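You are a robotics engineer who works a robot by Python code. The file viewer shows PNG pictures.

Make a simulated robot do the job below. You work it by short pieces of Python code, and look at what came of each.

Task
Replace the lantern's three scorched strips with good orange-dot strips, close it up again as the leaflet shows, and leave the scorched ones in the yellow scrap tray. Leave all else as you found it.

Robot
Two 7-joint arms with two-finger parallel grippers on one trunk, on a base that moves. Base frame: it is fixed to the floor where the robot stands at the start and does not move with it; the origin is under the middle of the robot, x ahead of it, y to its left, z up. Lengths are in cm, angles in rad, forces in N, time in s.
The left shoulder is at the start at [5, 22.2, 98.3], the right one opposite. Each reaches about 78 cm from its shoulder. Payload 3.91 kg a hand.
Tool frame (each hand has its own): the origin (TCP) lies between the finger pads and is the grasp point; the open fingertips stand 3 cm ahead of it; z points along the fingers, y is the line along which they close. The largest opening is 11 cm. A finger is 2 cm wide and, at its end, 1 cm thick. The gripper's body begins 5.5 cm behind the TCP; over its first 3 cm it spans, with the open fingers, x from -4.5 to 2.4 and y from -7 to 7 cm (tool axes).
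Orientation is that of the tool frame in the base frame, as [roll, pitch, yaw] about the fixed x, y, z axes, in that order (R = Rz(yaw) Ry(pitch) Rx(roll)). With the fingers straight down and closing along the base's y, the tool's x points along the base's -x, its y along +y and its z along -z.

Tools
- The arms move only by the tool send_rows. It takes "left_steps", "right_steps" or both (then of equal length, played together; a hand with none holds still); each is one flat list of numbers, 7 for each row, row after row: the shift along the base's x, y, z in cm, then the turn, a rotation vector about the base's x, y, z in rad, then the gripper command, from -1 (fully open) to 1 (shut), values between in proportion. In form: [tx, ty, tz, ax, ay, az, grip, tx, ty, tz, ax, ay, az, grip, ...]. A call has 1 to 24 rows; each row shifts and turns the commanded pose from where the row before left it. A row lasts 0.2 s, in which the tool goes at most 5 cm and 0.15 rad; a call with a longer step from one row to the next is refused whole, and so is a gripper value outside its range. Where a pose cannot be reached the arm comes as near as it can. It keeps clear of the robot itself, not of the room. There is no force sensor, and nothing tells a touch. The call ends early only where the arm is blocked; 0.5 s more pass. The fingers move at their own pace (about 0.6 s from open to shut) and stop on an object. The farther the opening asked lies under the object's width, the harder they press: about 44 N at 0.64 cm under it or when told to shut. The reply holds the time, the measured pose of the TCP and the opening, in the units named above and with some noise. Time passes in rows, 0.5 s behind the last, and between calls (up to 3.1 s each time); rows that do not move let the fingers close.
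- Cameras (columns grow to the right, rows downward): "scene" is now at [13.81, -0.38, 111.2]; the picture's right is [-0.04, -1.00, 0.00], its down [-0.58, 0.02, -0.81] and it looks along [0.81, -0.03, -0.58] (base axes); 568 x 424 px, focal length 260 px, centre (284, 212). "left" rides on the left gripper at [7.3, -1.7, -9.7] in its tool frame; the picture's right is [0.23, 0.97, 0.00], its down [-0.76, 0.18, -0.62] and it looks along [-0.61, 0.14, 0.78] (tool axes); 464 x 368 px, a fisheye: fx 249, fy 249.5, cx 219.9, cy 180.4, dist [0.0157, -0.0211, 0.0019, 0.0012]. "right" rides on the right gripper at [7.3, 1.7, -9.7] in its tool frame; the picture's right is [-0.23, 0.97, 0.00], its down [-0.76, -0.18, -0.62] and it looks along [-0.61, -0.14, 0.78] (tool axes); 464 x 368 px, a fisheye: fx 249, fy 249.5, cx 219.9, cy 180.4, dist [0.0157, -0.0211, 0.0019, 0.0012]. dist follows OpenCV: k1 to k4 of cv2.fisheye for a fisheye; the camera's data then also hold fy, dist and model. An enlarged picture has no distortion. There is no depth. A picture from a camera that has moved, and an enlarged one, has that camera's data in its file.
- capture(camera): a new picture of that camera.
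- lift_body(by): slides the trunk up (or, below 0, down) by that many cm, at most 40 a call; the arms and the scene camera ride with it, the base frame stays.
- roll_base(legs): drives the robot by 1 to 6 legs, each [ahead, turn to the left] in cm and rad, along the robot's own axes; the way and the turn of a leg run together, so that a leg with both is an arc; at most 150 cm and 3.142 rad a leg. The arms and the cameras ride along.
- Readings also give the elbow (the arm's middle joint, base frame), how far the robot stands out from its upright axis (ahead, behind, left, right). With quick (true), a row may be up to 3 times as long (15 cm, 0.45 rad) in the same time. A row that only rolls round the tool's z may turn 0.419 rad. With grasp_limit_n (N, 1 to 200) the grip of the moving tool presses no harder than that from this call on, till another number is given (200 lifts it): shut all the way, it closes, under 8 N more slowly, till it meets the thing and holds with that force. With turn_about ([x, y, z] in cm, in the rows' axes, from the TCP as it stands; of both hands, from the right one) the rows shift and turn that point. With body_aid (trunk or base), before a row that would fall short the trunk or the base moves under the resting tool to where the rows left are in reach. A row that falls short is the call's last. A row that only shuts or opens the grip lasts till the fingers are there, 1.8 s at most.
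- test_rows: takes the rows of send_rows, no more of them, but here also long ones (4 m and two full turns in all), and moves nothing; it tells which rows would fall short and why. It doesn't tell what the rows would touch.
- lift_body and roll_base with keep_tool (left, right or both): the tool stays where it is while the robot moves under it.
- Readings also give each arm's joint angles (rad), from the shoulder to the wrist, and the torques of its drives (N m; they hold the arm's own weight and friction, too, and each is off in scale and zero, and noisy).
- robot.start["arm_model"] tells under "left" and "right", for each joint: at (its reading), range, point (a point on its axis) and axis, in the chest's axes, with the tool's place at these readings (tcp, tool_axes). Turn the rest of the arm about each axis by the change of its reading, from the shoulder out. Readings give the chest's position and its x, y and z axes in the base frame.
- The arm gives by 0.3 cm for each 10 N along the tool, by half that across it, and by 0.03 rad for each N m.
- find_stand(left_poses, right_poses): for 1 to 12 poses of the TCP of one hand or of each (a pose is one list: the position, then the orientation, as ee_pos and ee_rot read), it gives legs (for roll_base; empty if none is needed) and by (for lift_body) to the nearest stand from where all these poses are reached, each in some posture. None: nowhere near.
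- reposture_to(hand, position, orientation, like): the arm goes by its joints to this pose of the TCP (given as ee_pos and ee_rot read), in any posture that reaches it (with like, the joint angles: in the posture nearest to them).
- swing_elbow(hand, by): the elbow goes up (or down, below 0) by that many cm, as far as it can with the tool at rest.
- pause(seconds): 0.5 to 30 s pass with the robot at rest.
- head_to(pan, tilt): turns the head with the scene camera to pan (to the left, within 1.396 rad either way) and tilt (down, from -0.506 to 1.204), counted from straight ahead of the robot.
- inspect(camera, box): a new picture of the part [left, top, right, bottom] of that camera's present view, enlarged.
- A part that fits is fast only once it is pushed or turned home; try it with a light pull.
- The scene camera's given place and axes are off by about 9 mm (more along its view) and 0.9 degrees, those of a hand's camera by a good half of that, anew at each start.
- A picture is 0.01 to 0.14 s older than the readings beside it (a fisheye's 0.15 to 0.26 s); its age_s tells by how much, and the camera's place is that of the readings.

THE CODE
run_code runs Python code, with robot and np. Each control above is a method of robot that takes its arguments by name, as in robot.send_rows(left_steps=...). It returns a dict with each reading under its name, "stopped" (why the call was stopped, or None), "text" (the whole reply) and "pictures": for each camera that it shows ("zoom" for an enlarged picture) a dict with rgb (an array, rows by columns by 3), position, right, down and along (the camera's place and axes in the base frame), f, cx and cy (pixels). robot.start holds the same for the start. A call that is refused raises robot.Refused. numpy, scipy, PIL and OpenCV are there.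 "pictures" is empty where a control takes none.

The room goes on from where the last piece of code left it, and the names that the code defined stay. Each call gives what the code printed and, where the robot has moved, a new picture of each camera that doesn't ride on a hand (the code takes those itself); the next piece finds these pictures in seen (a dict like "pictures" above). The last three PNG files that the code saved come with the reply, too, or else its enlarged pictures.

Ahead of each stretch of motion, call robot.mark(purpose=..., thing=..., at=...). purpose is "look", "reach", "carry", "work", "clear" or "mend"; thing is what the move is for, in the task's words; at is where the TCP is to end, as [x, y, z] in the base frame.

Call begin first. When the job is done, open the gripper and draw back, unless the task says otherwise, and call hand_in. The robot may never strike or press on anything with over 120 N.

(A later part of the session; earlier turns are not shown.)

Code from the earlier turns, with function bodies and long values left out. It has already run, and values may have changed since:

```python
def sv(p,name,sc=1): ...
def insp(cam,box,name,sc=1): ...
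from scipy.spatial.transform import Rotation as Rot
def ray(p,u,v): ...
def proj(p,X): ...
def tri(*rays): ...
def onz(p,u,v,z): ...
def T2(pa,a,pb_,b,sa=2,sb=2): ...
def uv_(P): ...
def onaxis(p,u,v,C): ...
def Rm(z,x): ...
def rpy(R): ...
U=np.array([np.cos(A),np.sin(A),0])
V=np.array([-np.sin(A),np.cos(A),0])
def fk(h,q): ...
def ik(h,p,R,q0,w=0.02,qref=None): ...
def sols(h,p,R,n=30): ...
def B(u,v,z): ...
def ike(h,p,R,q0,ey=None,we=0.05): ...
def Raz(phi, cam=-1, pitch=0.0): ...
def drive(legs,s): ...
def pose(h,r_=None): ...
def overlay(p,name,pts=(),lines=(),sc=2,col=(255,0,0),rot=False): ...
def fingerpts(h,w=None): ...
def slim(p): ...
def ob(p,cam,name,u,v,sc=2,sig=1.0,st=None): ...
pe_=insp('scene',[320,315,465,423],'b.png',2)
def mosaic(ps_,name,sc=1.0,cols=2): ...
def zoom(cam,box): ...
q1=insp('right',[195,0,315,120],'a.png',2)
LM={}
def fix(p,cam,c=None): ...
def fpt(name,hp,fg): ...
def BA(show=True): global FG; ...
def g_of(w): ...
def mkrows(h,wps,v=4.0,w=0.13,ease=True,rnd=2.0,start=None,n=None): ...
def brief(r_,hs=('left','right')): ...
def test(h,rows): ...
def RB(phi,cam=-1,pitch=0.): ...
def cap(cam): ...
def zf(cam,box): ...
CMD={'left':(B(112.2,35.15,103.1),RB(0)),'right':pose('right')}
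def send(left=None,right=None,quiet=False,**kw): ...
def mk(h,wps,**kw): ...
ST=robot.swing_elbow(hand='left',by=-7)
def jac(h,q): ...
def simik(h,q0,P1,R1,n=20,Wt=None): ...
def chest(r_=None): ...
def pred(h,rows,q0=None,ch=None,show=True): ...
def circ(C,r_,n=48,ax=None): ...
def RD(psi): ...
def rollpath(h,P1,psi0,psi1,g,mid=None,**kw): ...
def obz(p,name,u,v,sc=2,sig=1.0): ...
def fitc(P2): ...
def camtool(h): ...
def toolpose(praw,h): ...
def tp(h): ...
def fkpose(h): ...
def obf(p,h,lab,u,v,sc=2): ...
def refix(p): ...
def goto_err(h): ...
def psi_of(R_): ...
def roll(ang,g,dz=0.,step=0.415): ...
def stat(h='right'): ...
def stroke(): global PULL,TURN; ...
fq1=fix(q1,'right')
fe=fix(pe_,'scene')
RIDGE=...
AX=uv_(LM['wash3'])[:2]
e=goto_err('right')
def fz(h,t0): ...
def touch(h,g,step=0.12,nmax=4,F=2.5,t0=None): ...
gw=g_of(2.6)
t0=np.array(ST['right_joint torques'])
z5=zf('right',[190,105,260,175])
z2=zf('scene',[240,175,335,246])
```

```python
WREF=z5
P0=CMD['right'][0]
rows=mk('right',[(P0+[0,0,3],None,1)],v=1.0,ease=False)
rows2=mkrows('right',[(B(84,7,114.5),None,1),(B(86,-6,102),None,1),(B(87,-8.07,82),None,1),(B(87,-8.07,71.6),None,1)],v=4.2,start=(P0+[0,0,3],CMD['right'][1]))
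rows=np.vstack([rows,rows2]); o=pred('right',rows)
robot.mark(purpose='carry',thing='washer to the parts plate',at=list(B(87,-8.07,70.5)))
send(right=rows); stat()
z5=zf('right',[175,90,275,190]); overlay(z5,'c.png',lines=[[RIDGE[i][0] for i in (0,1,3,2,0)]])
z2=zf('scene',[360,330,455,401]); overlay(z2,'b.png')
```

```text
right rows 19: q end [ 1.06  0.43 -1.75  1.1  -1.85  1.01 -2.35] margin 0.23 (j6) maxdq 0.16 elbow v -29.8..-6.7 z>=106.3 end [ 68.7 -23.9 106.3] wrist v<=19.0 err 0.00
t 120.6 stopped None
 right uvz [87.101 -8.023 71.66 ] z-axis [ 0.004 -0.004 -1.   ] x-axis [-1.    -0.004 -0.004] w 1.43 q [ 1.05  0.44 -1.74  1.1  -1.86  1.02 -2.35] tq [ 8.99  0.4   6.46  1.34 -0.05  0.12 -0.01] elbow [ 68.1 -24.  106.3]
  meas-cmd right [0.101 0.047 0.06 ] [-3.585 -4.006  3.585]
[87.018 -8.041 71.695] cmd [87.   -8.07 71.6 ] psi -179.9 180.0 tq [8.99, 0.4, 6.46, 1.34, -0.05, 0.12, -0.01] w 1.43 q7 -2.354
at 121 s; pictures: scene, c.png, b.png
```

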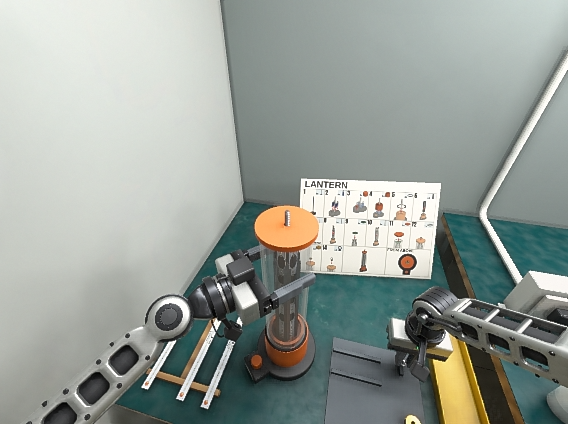

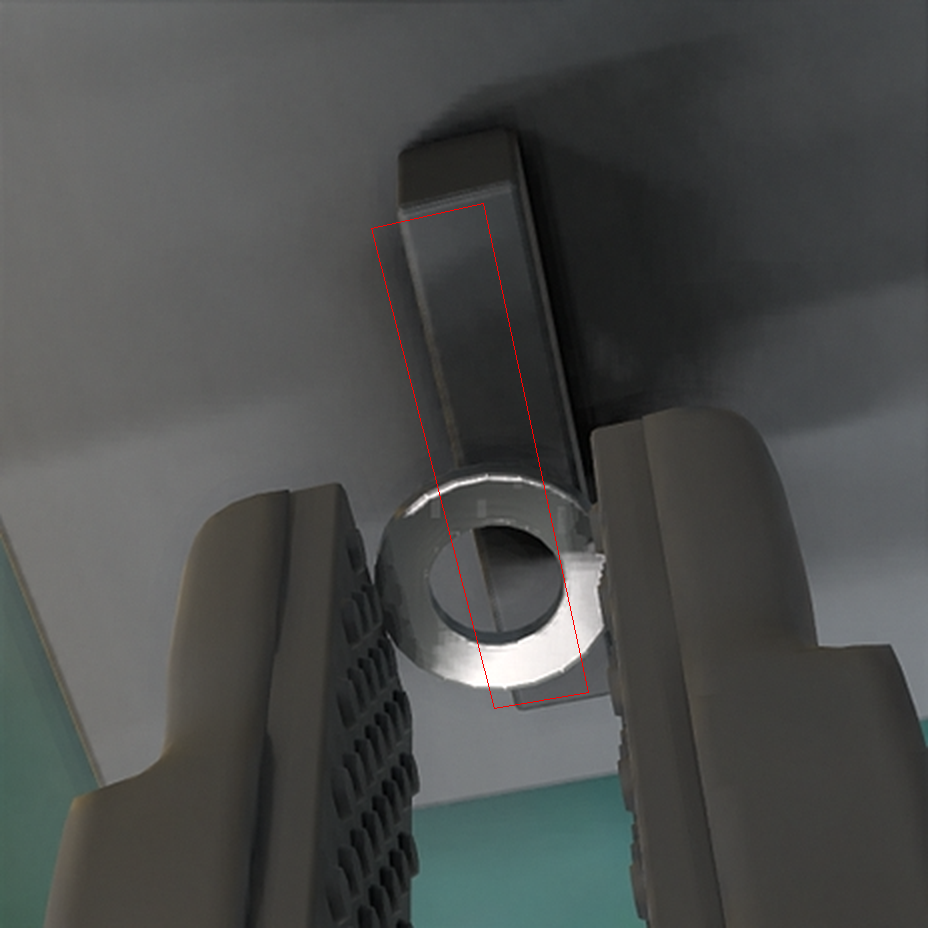

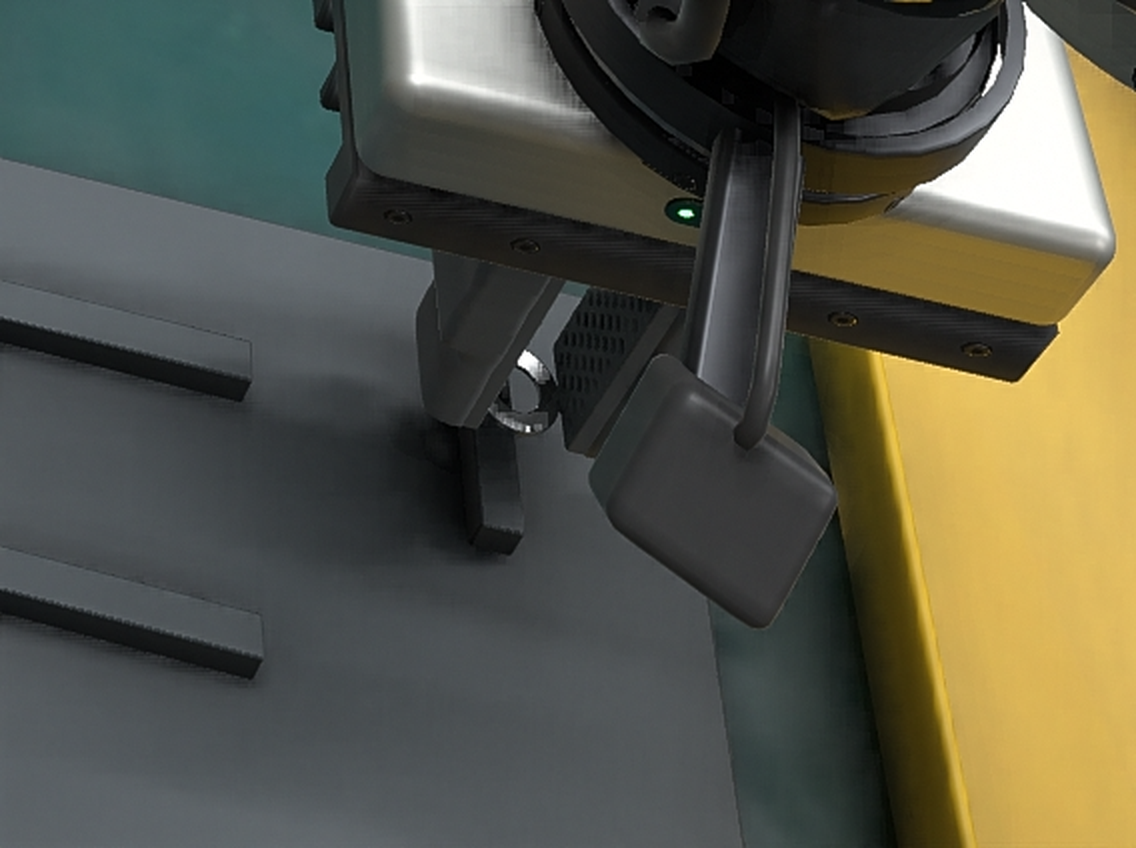

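```python
def totool(p,u,v,zt_,sc=2):
    P_,R_=toolpose(p['raw'],p['cam']); o,d=ray(p,u/sc,v/sc); o=R_.T@(o-P_); d=R_.T@d; return o+d*(zt_-o[2])/d[2]
wt=totool(z5,497,578,2.85); rc=np.array([totool(z5,*a,71.7-67.45) for a in [(399,213),(514,185),(517,711)]]); print(wt,rc)
dy=(rc[0,1]+rc[1,1])/2+(rc[2,1]-rc[0,1])/2-wt[1]; print(dy)
Pw=CMD['right'][0]+CMD['right'][1][:,1]*dy; Pw[2]=70.55
robot.mark(purpose='carry',thing='washer to the parts plate',at=list(Pw))
send(right=mk('right',[(Pw+[0,0,.5],None,1),(Pw,None,1)],v=0.6),quiet=True); stat()
print(touch('right',1,0.12,3,1.5))
z5=zf('right',[175,90,275,190]); overlay(z5,'c.png')
```

```text
[0.13  0.027 2.85 ] [[ 2.107 -0.171  4.25 ]
 [ 2.122  0.589  4.25 ]
 [-1.901 -0.215  4.25 ]]
0.16031751417039414
[86.972 -7.825 70.658] cmd [87.   -7.91 70.55] psi -179.9 180.0 tq [8.16, -0.27, 6.21, 1.41, 0.08, 0.06, -0.12] w 1.44 q7 -2.372
z 70.64 cmd 70.43 F 1.8
True
at 122 s; pictures: scene, c.png
```

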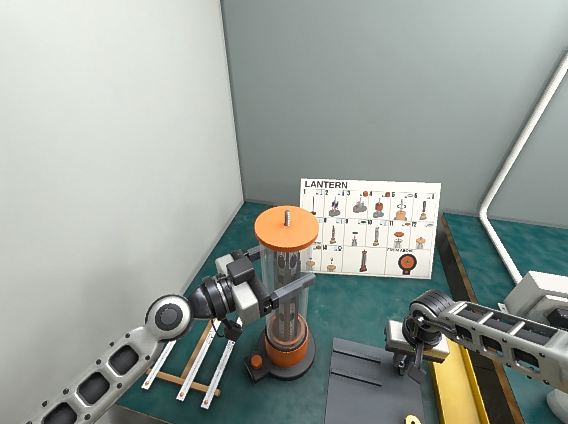

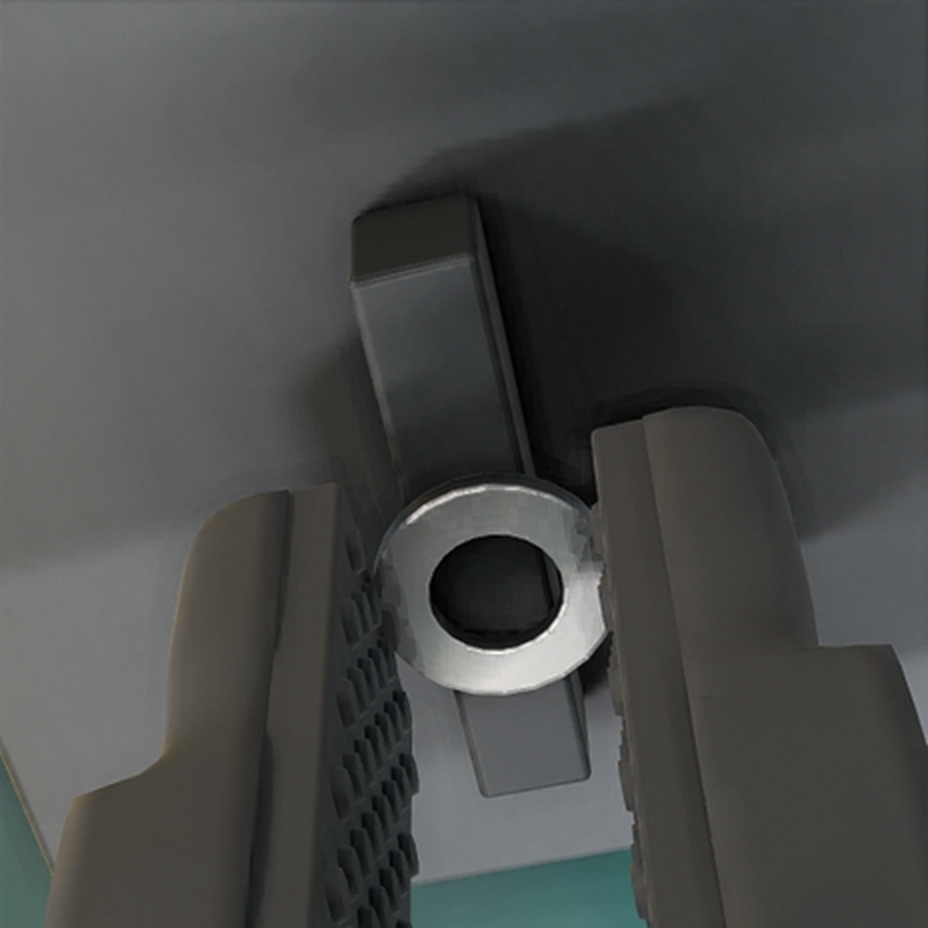

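```python
WPOSE=(CMD['right'][0].copy(),CMD['right'][1].copy())
robot.mark(purpose='clear',thing='washer',at=list(Pw+[0,0,4]))
send(right=[[0,0,0,0,0,0,g_of(2.6)],[0,0,0,0,0,0,g_of(2.6)]],quiet=True)
z5=zf('right',[175,90,275,190]); overlay(z5,'a.png'); WDOWN=z5
AX=np.array([84.58,19.1])
rows=mk('right',[(WPOSE[0]+[0,0,6],None,g_of(3.5)),(B(86,-6,101),None,g_of(9)),(B(85,5,114.5),None,-1),(B(*AX,114),None,-1),(B(*AX,111),None,-1)],v=4.5)
o=pred('right',rows)
robot.mark(purpose='reach',thing='cap',at=list(B(*AX,108.6)))
send(right=rows); stat()
z5=zf('right',[110,60,350,260]); P_,R_=toolpose(z5['raw'],'right'); overlay(z5,'c.png',lines=[circ(P_+R_[:,2]*(P_[2]-106.85),5.0)])
```

```text
right rows 16: q end [ 1.76 -0.14 -1.49  1.07 -1.44  1.71 -1.92] margin 0.22 (j6) maxdq 0.15 elbow v -29.6..-6.8 z>=106.6 end [ 73.3  -7.1 125.8] wrist v<=19.1 err 0.00
t 126.3 stopped None
 right uvz [ 84.74   19.108 111.05 ] z-axis [ 0.003 -0.003 -1.   ] x-axis [-1.    -0.002 -0.003] w 10.75 q [ 1.75 -0.14 -1.48  1.07 -1.44  1.72 -1.92] tq [ 9.18  1.24  7.42  0.25  0.01  0.01 -0.01] elbow [ 73.1  -7.  125.6]
  meas-cmd right [0.16  0.008 0.05 ] [-2.59  -3.002  1.589]
[ 84.68   19.175 111.173] cmd [ 84.58  19.1  111.  ] psi -179.9 180.0 tq [9.18, 1.24, 7.42, 0.25, 0.01, 0.01, -0.01] w 10.75 q7 -1.916
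at 126 s; pictures: scene, a.png, c.png
```

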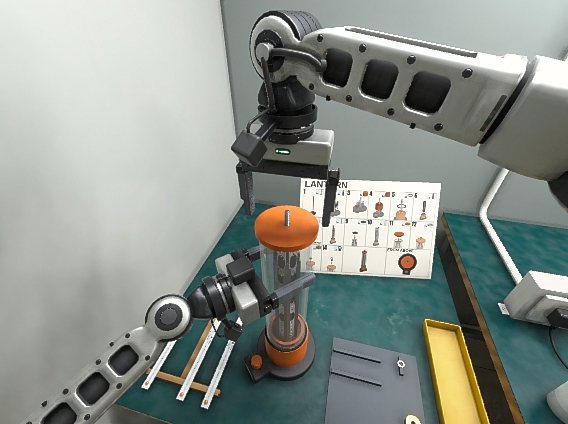

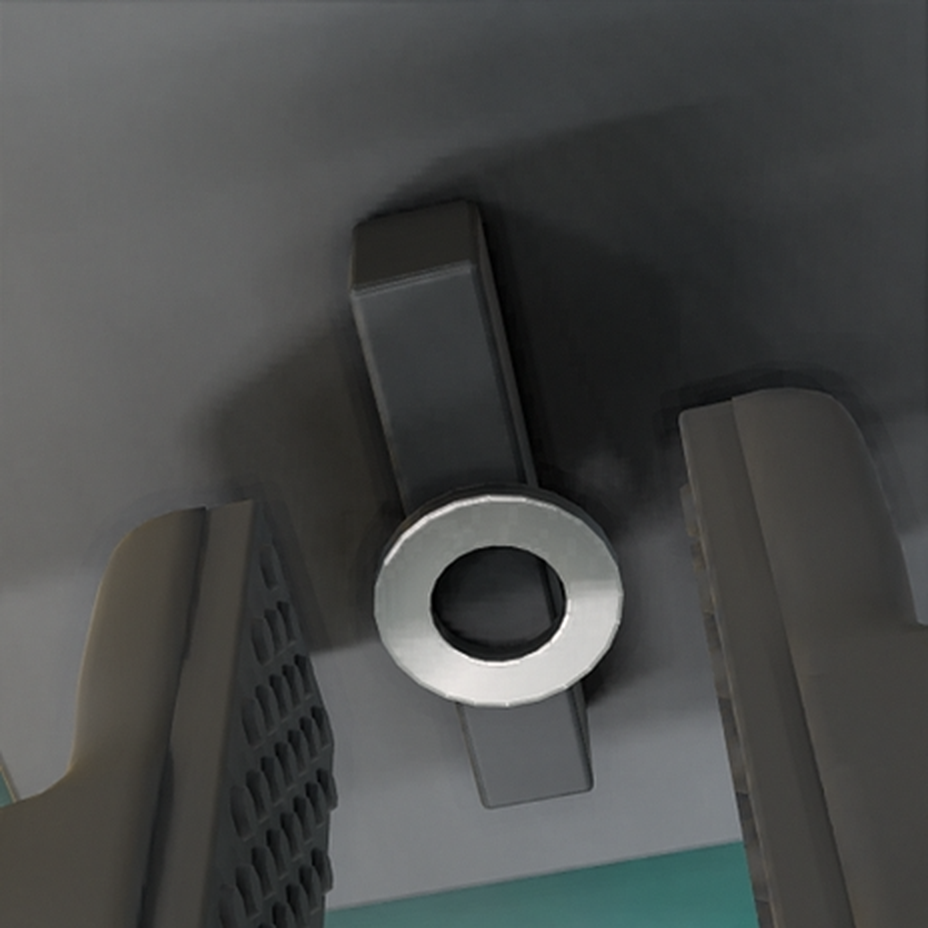

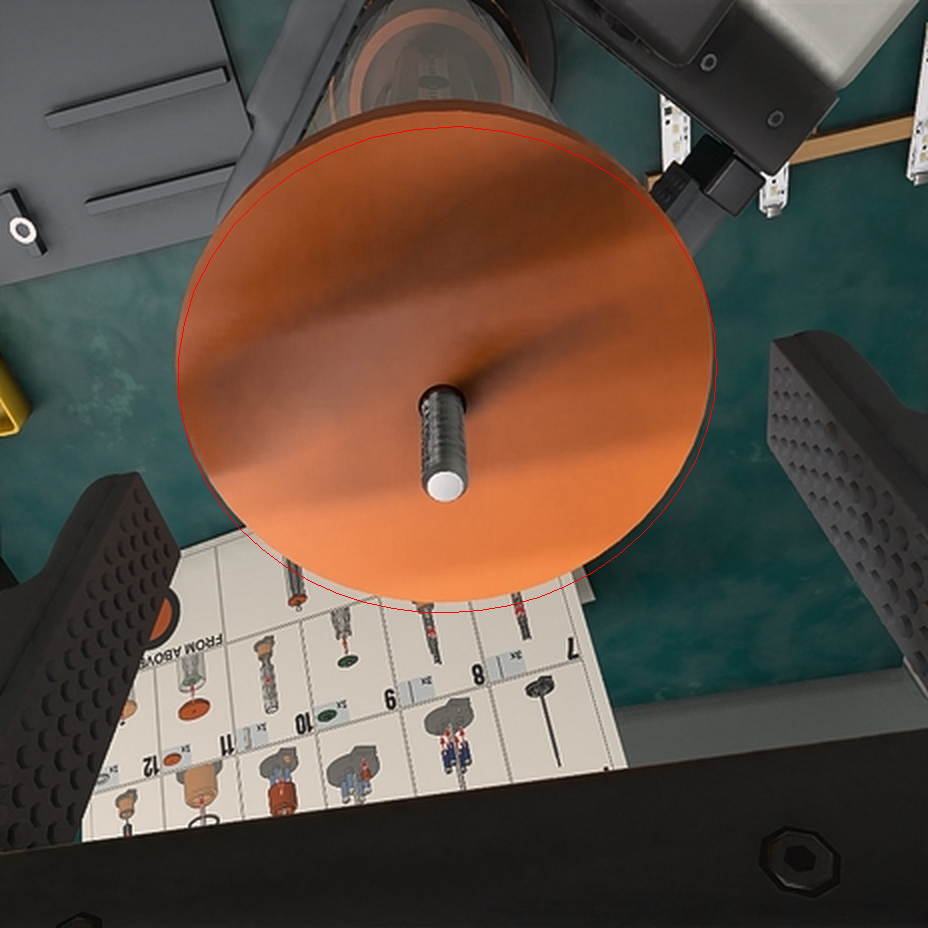

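```python
AX=np.array([84.42,19.08])
send(right=mk('right',[(B(*AX,110.5),None,-1),(B(*AX,108.45),None,-1)],v=1.0),quiet=True); stat(); t0=np.array(ST['right_joint torques'])
send(right=[[0,0,0,0,0,0,1]],grasp_limit_n=30,quiet=True); stat(); print(fz('right',t0))
CAPREF=zf('right',[110,60,350,260]); CAPGRIP=(CMD['right'][0].copy(),CMD['right'][1].copy())
robot.mark(purpose='work',thing='lift cap off',at=list(B(*AX,113)))
send(right=[[0,0,.2,0,0,0,1],[0,0,.2,0,0,0,1]],quiet=True); stat(); print(fz('right',t0))
z2=zf('scene',[215,170,355,275]); overlay(z2,'b.png'); overlay(CAPREF,'c.png')
```

```text
[ 84.635  19.14  108.624] cmd [ 84.42  19.08 108.45] psi -179.9 180.0 tq [8.88, 0.8, 7.33, 0.2, 0.05, -0.02, -0.06] w 10.75 q7 -1.895
[ 84.563  18.994 108.769] cmd [ 84.42  19.08 108.45] psi -179.8 180.0 tq [9.0, 0.51, 7.14, -0.37, -0.07, 0.13, -0.12] w 9.58 q7 -1.897
-0.05392357041490094
[ 84.526  18.988 108.923] cmd [ 84.42  19.08 108.85] psi -180.0 180.0 tq [9.67, 0.48, 8.31, 0.04, -0.07, 0.24, -0.15] w 9.58 q7 -1.899
-2.430798815706043
at 129 s; pictures: scene, b.png, c.png
```

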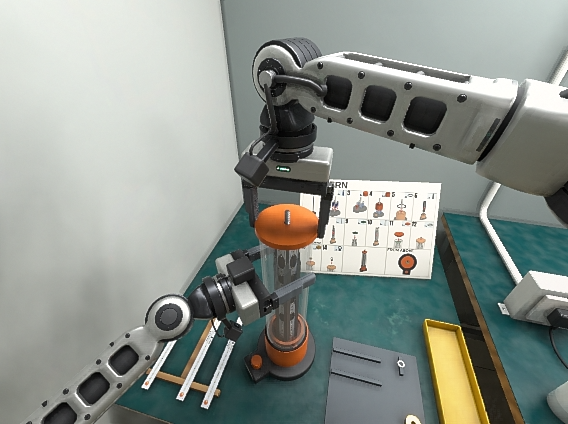

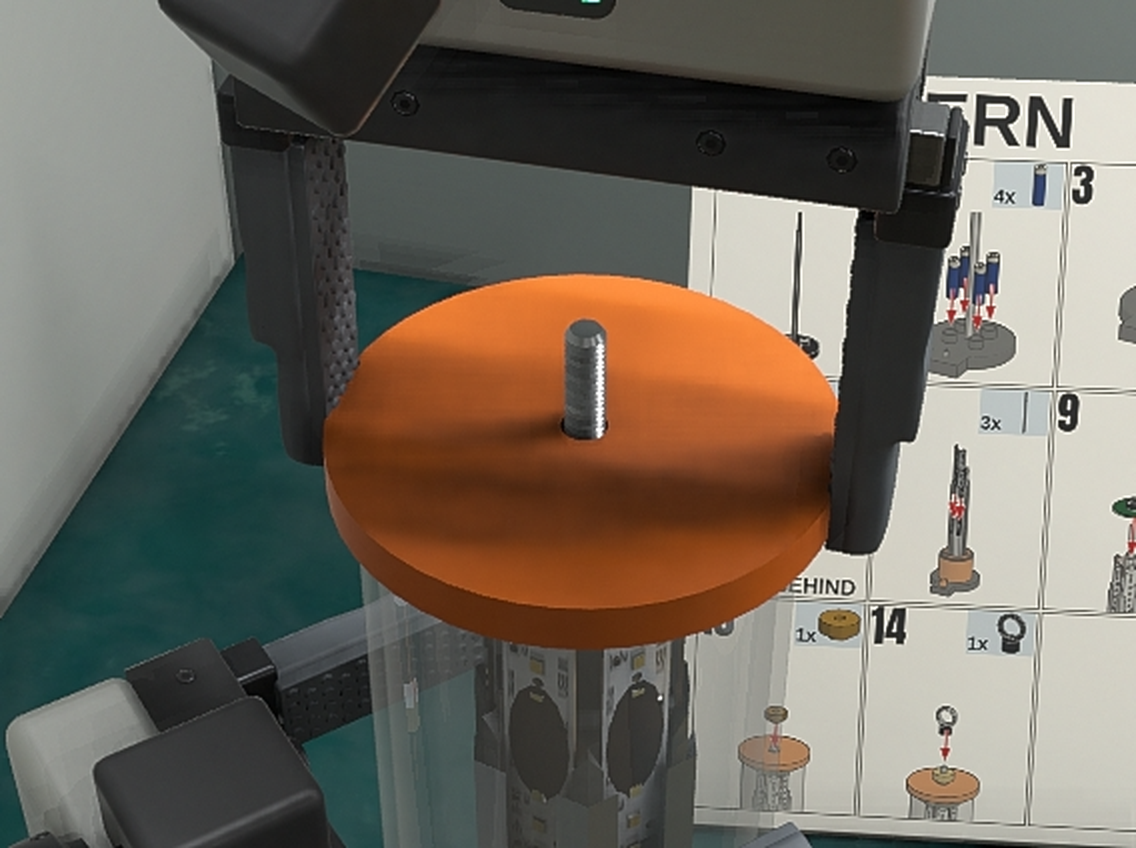

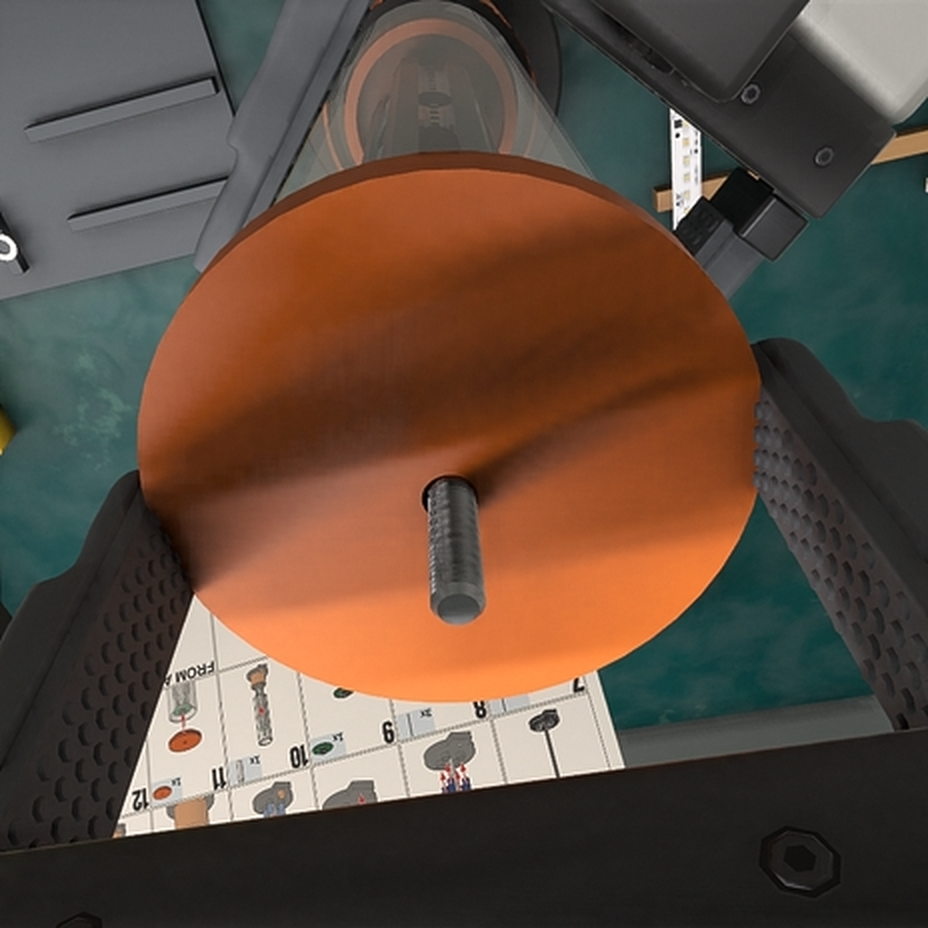

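```python
P0=CMD['right'][0]
rows=mk('right',[(P0+[0,0,5.5],None,1)],v=1.5,ease=False)
rows2=mkrows('right',[(B(81,6,114.5),None,1),(B(77.7,1,107),None,1),(B(77.7,1,84),None,1),(B(77.7,2,75),None,1),(B(77.7,2,71.2),None,1)],v=4.2,start=(P0+[0,0,5.5],CMD['right'][1]))
robot.mark(purpose='carry',thing='cap to the parts plate',at=list(B(77.7,2,70.3)))
pred('right',np.vstack([rows,rows2]))
send(right=rows,quiet=True); stat()
z2=zf('scene',[215,150,355,255]); overlay(z2,'a.png')
```

```text
right rows 20: q end [ 1.03  0.34 -1.85  1.41 -2.06  1.07 -1.88] margin 0.21 (j6) maxdq 0.19 elbow v -27.1..-6.7 z>=104.8 end [ 68.8 -21.3 104.8] wrist v<=19.0 err 0.00
[ 84.443  19.031 114.592] cmd [ 84.42  19.08 114.35] psi -179.9 180.0 tq [9.52, 0.64, 7.71, -0.42, 0.14, 0.14, -0.15] w 9.58 q7 -1.932
at 130 s; pictures: scene, a.png
```

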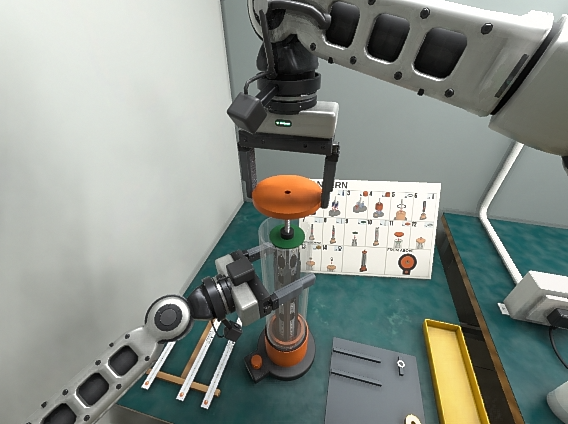

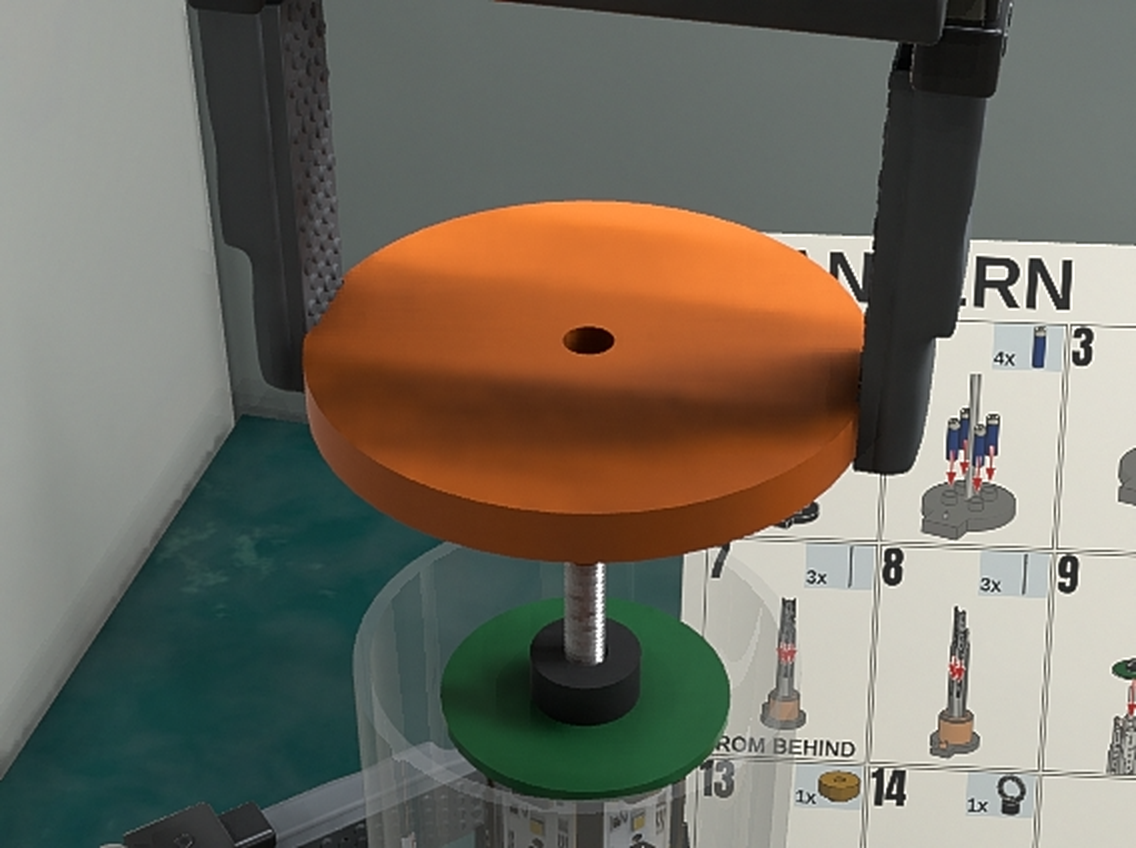

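```python
send(right=rows2); stat(); t0=np.array(ST['right_joint torques'])
send(right=[[0,0,-.5,0,0,0,1],[0,0,-.3,0,0,0,1]],quiet=True); print(fz('right',t0))
print(touch('right',1,0.18,5,2.5,t0))
z5=zf('right',[110,30,350,260]); overlay(z5,'c.png')
z2=zf('scene',[240,195,335,266]); overlay(z2,'a.png')
```

```text
t 134.1 stopped None
 right uvz [77.88   1.908 71.13 ] z-axis [ 0.004  0.004 -1.   ] x-axis [-1.    -0.004 -0.004] w 9.58 q [ 1.04  0.34 -1.88  1.41 -2.05  1.05 -1.86] tq [ 7.37 -1.73  6.93  2.13  0.07  0.02 -0.11] elbow [ 69.  -21.1 105.1]
  meas-cmd right [ 0.18  -0.092 -0.07 ] [ 3.6   -3.994  3.6  ]
[77.782  1.746 71.384] cmd [77.7  2.  71.2] psi -179.8 180.0 tq [7.37, -1.73, 6.93, 2.13, 0.07, 0.02, -0.11] w 9.58 q7 -1.864
-2.1768583579982868
z 70.41 cmd 70.22 F -1.6
z 70.4 cmd 70.04 F 0.7
z 70.37 cmd 69.86 F 2.9
True
at 136 s; pictures: scene, c.png, a.png
```

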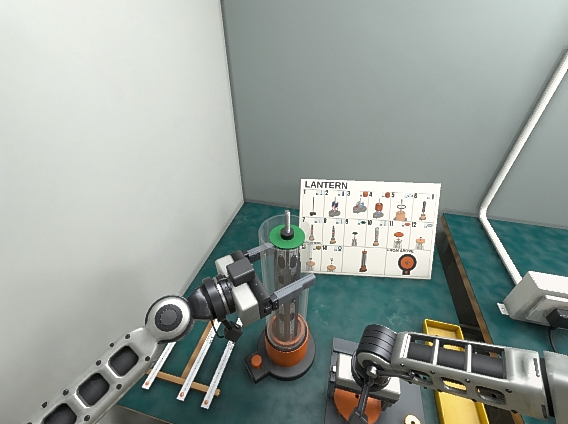

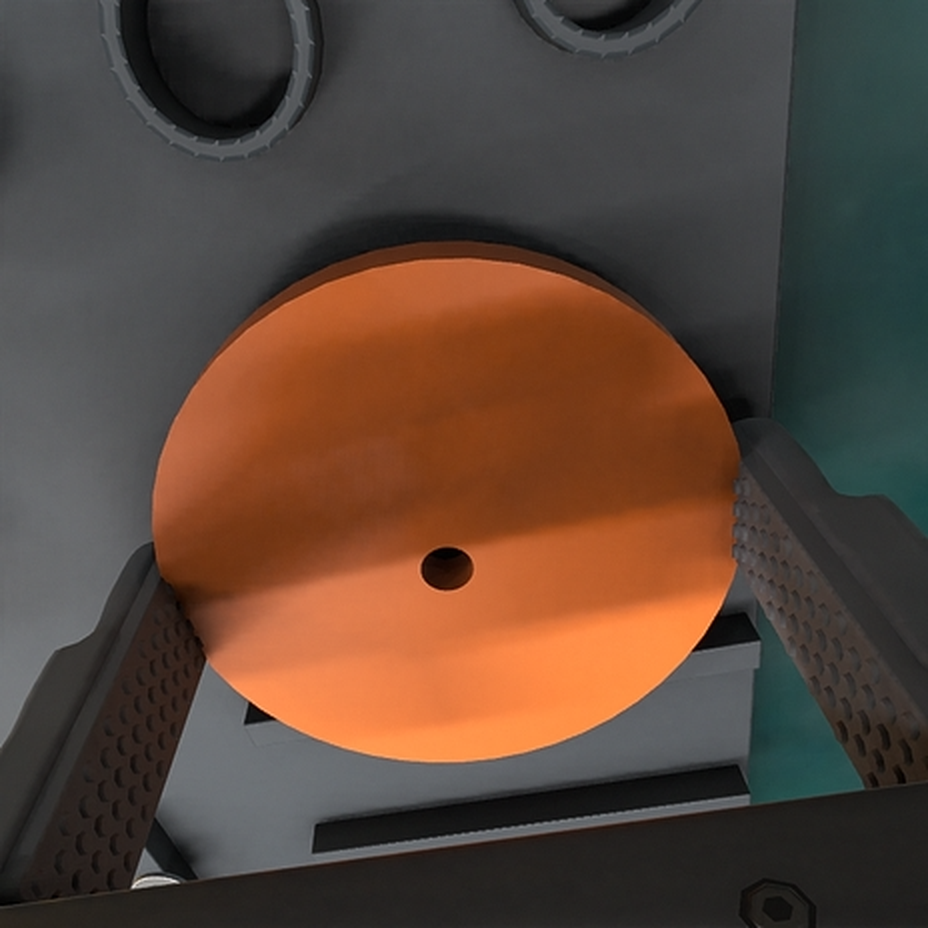

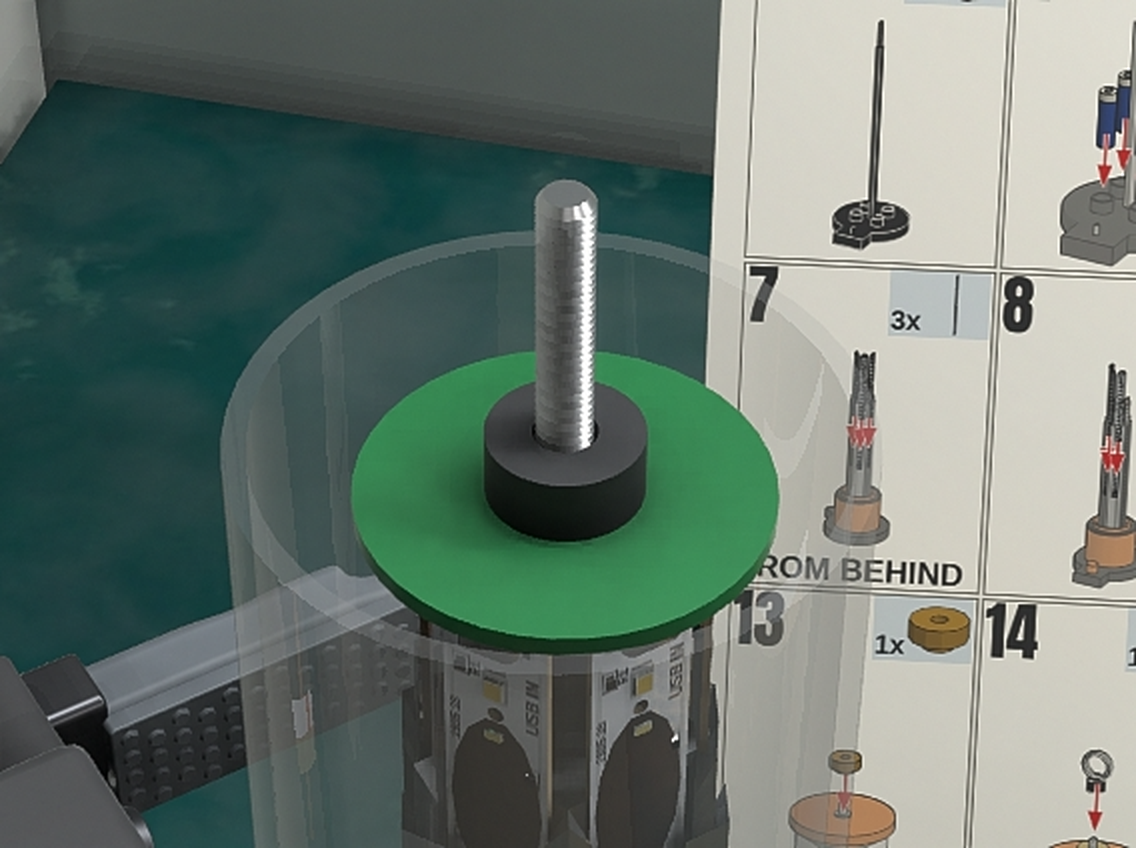

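```python
CAPPOSE=(CMD['right'][0].copy()+[0,0,0.3],CMD['right'][1].copy())
robot.mark(purpose='clear',thing='cap',at=list(B(78,-4,98)))
send(right=[[0,0,0.2,0,0,0,-1],[0,0,0,0,0,0,-1]],quiet=True)
CAPDOWN=zf('right',[110,30,350,260])
send(right=mk('right',[(CAPPOSE[0]+[0,0,6],None,-1),(B(78,-4,100),None,-0.3)],v=4.5),quiet=True)
print(brief(ST)); CMD['left']=(tp('left')[0]+[0,0,0.15],RB(-45))
for k in range(1): print(uv_(tp('left')[0]),uv_(tp('left')[1][:,2]),uv_(tp('left')[1][:,0]))
o=pred('left',mk('left',[(CMD['left'][0]+[0,0,35],None,1)]))
print(np.round(o['el'],1))
```

```text
t 139.2 stopped None
 left uvz [83.765 19.56  97.88 ] z-axis [ 0.704 -0.71   0.014] x-axis [ 0.015 -0.005 -1.   ] w 8.65 q [-0.07  0.5  -0.3   2.02  1.54 -0.37 -1.05] tq [ 4.41  2.77  3.34  3.96 -0.01 -0.11  0.05] elbow [44.5 45.3 93.7]
 right uvz [ 78.099  -4.149 100.02 ] z-axis [ 0.001  0.001 -1.   ] x-axis [-1.     0.    -0.001] w 7.14 q [ 1.55  0.72 -1.59  2.01 -1.6   1.55 -1.85] tq [ 6.98 -0.65  8.35  0.87  0.09 -0.04 -0.16] elbow [ 68.1 -31.1 120.1]
[83.874 19.616 97.968] [ 0.705 -0.709  0.013] [ 0.013 -0.005 -1.   ]
left rows 10: q end [ 0.94  0.4  -0.14  2.25  0.98 -1.29  0.23] margin 0.16 (j4) maxdq 0.26 elbow v 42.5..45.6 z>=93.5 end [ 67.8  42.5 105.4] wrist v<=33.0 err 0.00
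[[ 45.1  45.6  94. ]
 [ 46.1  45.1  93.8]
 [ 47.8  44.2  93.5]
 [ 50.3  43.6  93.7]
 [ 53.5  43.3  94.4]
 [ 57.   43.1  95.9]
 [ 60.6  43.   98. ]
 [ 64.   42.8 100.9]
 [ 66.9  42.6 104.2]
 [ 67.8  42.5 105.4]]
at 139 s; pictures: scene, 277_zoom.png
```

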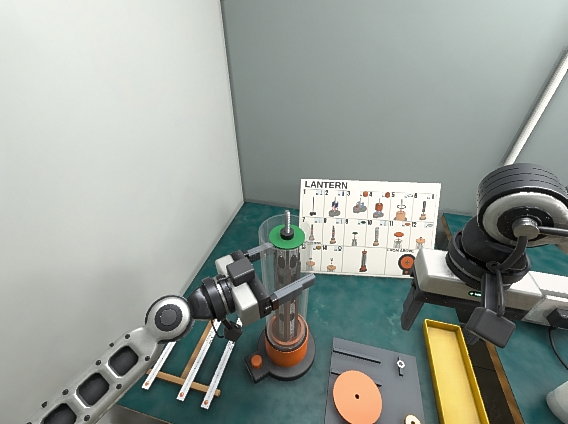

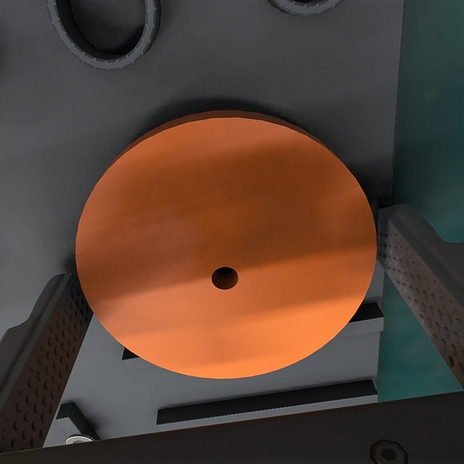

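```python
TUBEREF=zf('scene',[240,305,335,386]); overlay(TUBEREF,'a.png'); TUBEPOSE=tp('left')
t0=np.array(ST['left_joint torques'])
robot.mark(purpose='work',thing='lift tube off',at=list(CMD['left'][0]+[0,0,35]))
send(left=[[0,0,.2,0,0,0,1],[0,0,.25,0,0,0,1]],quiet=True); print(uv_(tp('left')[0]),fz('left',t0))
f=fz('left',t0)
if f>-12:
    send(left=[[0,0,.3,0,0,0,1],[0,0,.3,0,0,0,1]],quiet=True); print(uv_(tp('left')[0]),fz('left',t0))
print(brief(ST,('left',)))
z2=zf('scene',[240,305,335,386]); overlay(z2,'b.png')
```

```text
[83.801 19.505 98.133] -6.748728981604101
[83.936 19.22  98.419] -6.7691007486134
t 141.5 stopped None
 left uvz [83.955 19.373 98.28 ] z-axis [ 0.704 -0.71   0.013] x-axis [ 0.015 -0.003 -1.   ] w 8.65 q [-0.06  0.52 -0.31  2.04  1.49 -0.35 -0.99] tq [7.33 1.15 4.62 6.2  0.34 0.7  0.22] elbow [45.1 45.5 94. ]
at 142 s; pictures: scene, a.png, b.png
```

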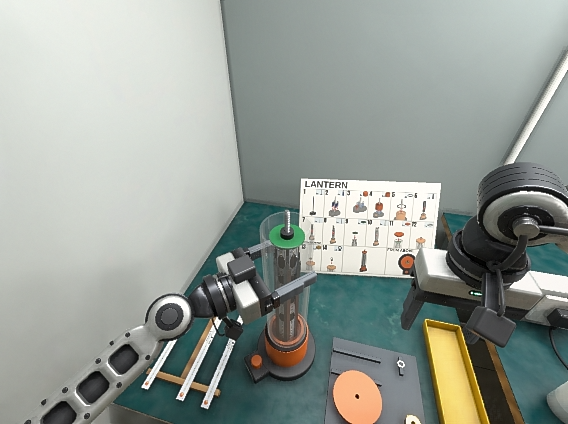

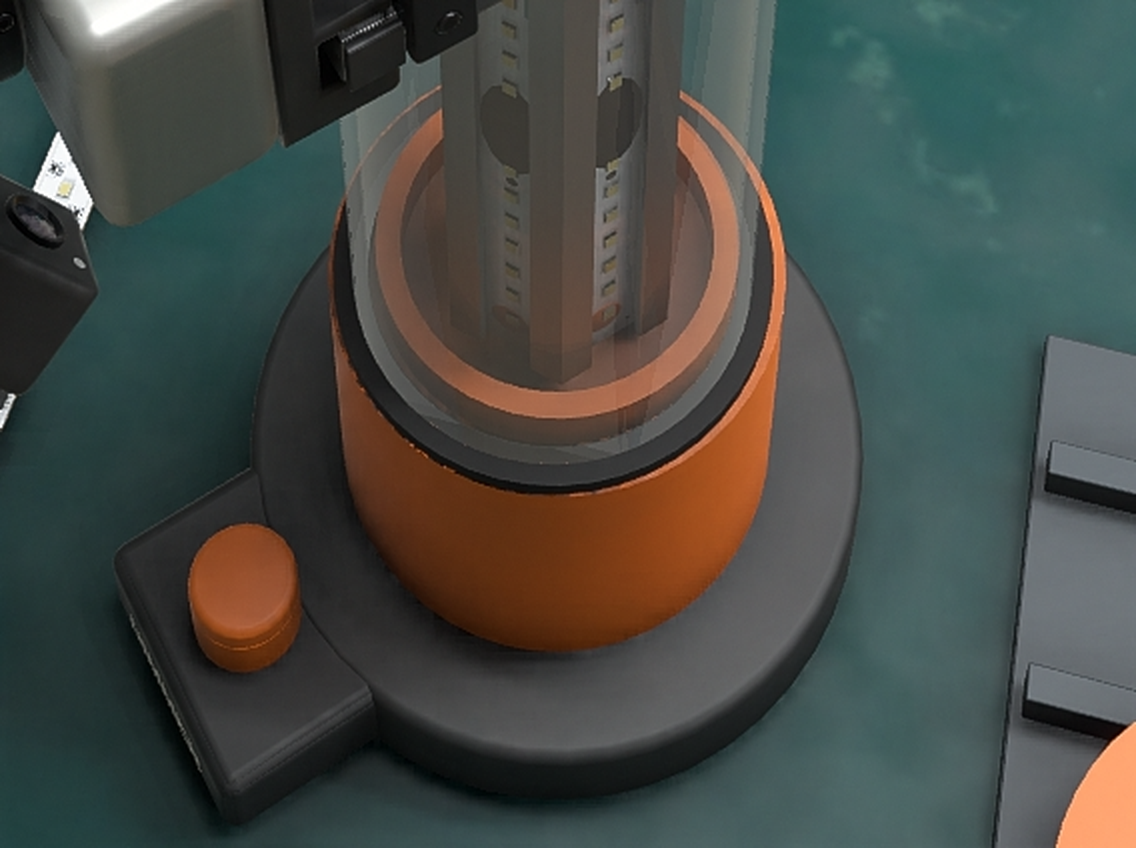

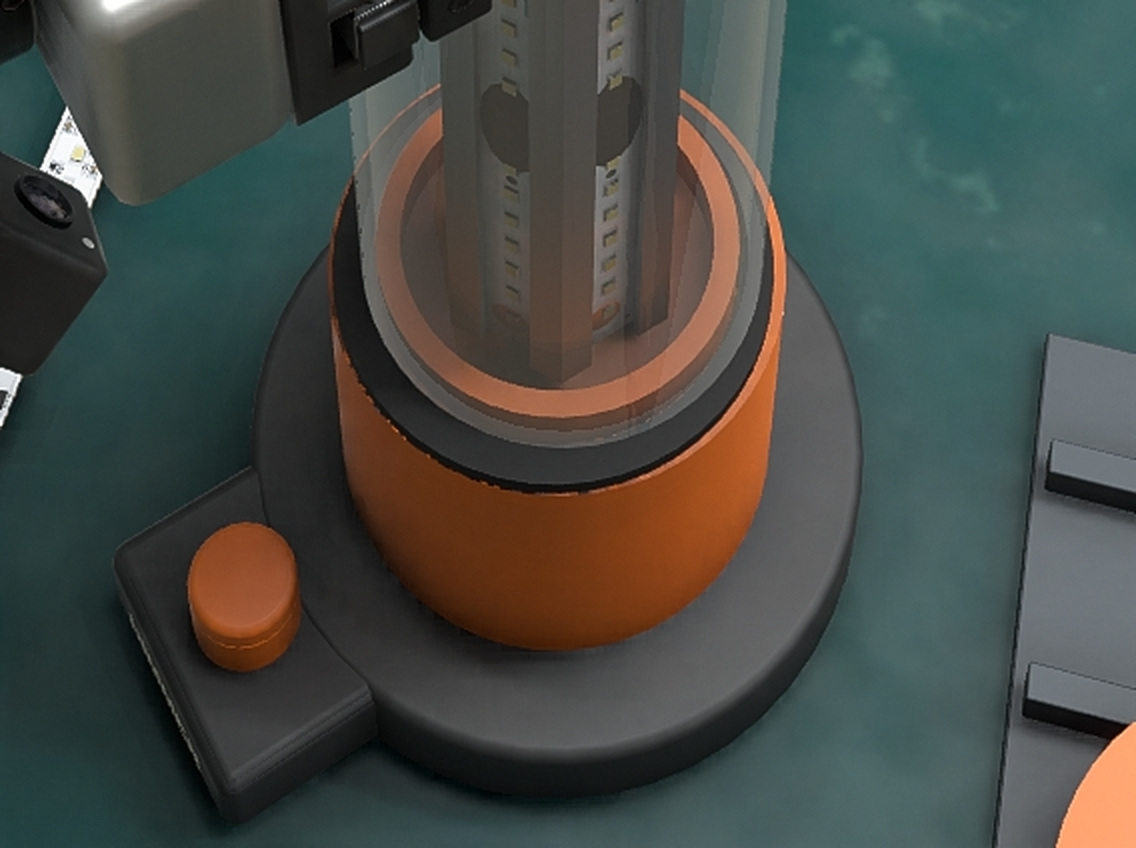

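```python
def avgpose(h):
    a=tp(h); b=pose(h); return (a[0]+b[0])/2,Rot.from_matrix([a[1],b[1]]).mean().as_matrix()
CMD['left']=avgpose('left')
TP=TUBEPOSE[0].copy(); TR=TUBEPOSE[1].copy()
rows=mk('left',[(TP+[0,0,2.5],TR,1),(TP+[0,0,12],TR,1)],v=2.5); pred('left',rows)
send(left=rows)
if uv_(ST['left_elbow'])[1]<46:
    rows=mk('left',[(TP+[0,0,23],TR,1)],v=3); o=pred('left',rows)
    if o['el'][:,1].max()<46: send(left=rows)
z2=zf('scene',[200,60,400,330]); overlay(z2,'b.png')
```

```text
left rows 6: q end [ 0.1   0.45 -0.16  2.28  1.03 -0.69 -0.35] margin 0.23 (j4) maxdq 0.17 elbow v 44.0..45.8 z>=93.5 end [49.1 44.  93.5] wrist v<=33.1 err 0.00
t 143.2 stopped None
 left uvz [ 83.837  19.73  110.01 ] z-axis [ 0.704 -0.71   0.021] x-axis [ 0.021 -0.008 -1.   ] w 8.65 q [ 0.1   0.47 -0.17  2.28  1.04 -0.66 -0.35] tq [7.95 1.06 4.76 5.2  0.19 1.16 0.22] elbow [48.9 44.7 93.7]
  meas-cmd left [-0.038  0.113  0.042] [-2.828 -8.263 -1.39 ]
left rows 5: q end [ 0.45  0.44 -0.12  2.36  0.94 -0.99 -0.  ] margin 0.15 (j4) maxdq 0.10 elbow v 43.7..44.3 z>=93.8 end [58.1 43.7 96.6] wrist v<=33.2 err 0.00
t 144.5 stopped None
 left uvz [ 83.815  19.723 120.84 ] z-axis [ 0.704 -0.71   0.021] x-axis [ 0.021 -0.008 -1.   ] w 8.65 q [ 0.45  0.43 -0.12  2.36  0.94 -1.   -0.  ] tq [10.14  1.25  4.84  2.58  0.05  1.41  0.17] elbow [58.  43.6 96.4]
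  meas-cmd left [-0.059  0.107 -0.128] [-2.87  -8.248 -1.39 ]
at 145 s; pictures: scene, b.png
```

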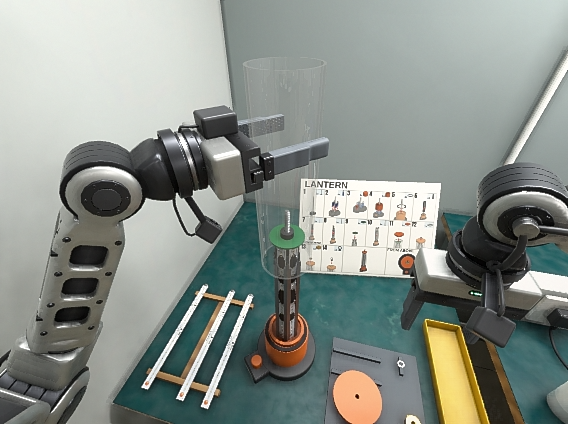

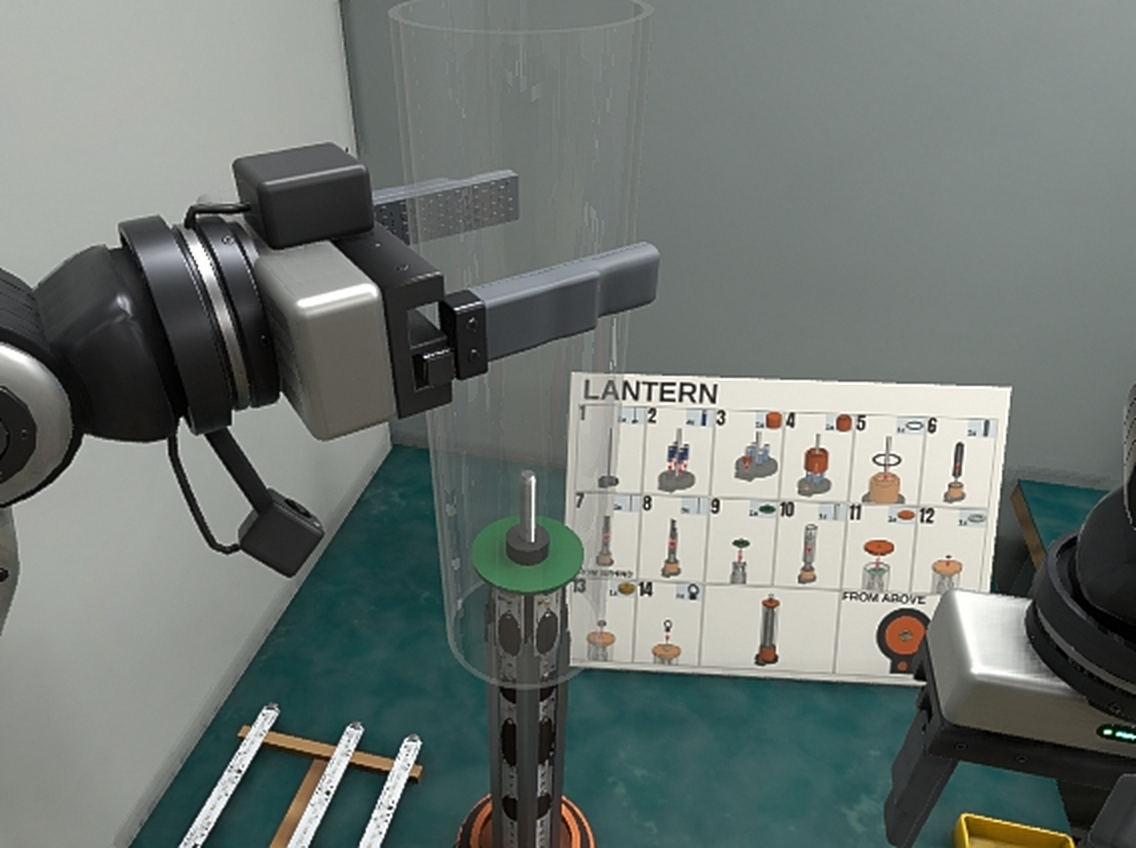

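```python
def Rz(deg): return Rot.from_rotvec([0,0,np.radians(deg)]).as_matrix()
TRc=Rot.from_rotvec(uv_([0,0,0])+U*0.0028+V*0.008).as_matrix()@TR   # cancel the small orientation offset
rows=mk('left',[(TP+[0,0,35.5],TRc,1)],v=3.5,ease=False)
rows2=mkrows('left',[(B(93,25,134),Rz(15)@TRc,1),(B(104,33,126),Rz(38)@TRc,1),(B(109,35,112),Rz(45)@TRc,1)],start=(TP+[0,0,35.5],TRc),v=4)
rows=np.vstack([rows,rows2]); o=pred('left',rows)
c,C=chest(); o2=pred('left',mkrows('left',[(B(113.5,35,94),None,1),(B(113.5,35,87.2),None,1)],start=(B(109,35,102),Rz(45)@TRc)),q0=o['q'],ch=(c-[0,0,10],C))
robot.mark(purpose='carry',thing='tube to the free corner',at=list(B(113.5,35,87.2)))
if o['el'][:,1].max()<45: send(left=rows)
```

```text
left rows 16: q end [ 0.68  0.25 -0.16  1.45  0.05 -0.53  0.24] margin 0.16 (j4) maxdq 0.13 elbow v 38.3..43.5 z>=98.4 end [64.3 38.3 98.9] wrist v<=35.4 err 0.00
left rows 6: q end [ 0.73  0.12 -0.11  0.82 -0.06  0.04  0.21] margin 0.52 (j2) maxdq 0.16 elbow v 34.7..38.0 z>=88.9 end [65.7 34.7 89.5] wrist v<=35.2 err 0.00
t 148.8 stopped None
 left uvz [108.856  35.119 112.16 ] z-axis [ 1.    -0.001  0.01 ] x-axis [ 0.01   0.005 -1.   ] w 8.65 q [ 0.68  0.25 -0.17  1.46  0.05 -0.54  0.26] tq [14.99  1.54  3.76  6.39 -0.19  1.23  0.18] elbow [64.5 38.4 99. ]
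  meas-cmd left [-0.144  0.119  0.16 ] [ 2.485 -4.585  2.212]
at 149 s; pictures: scene
```

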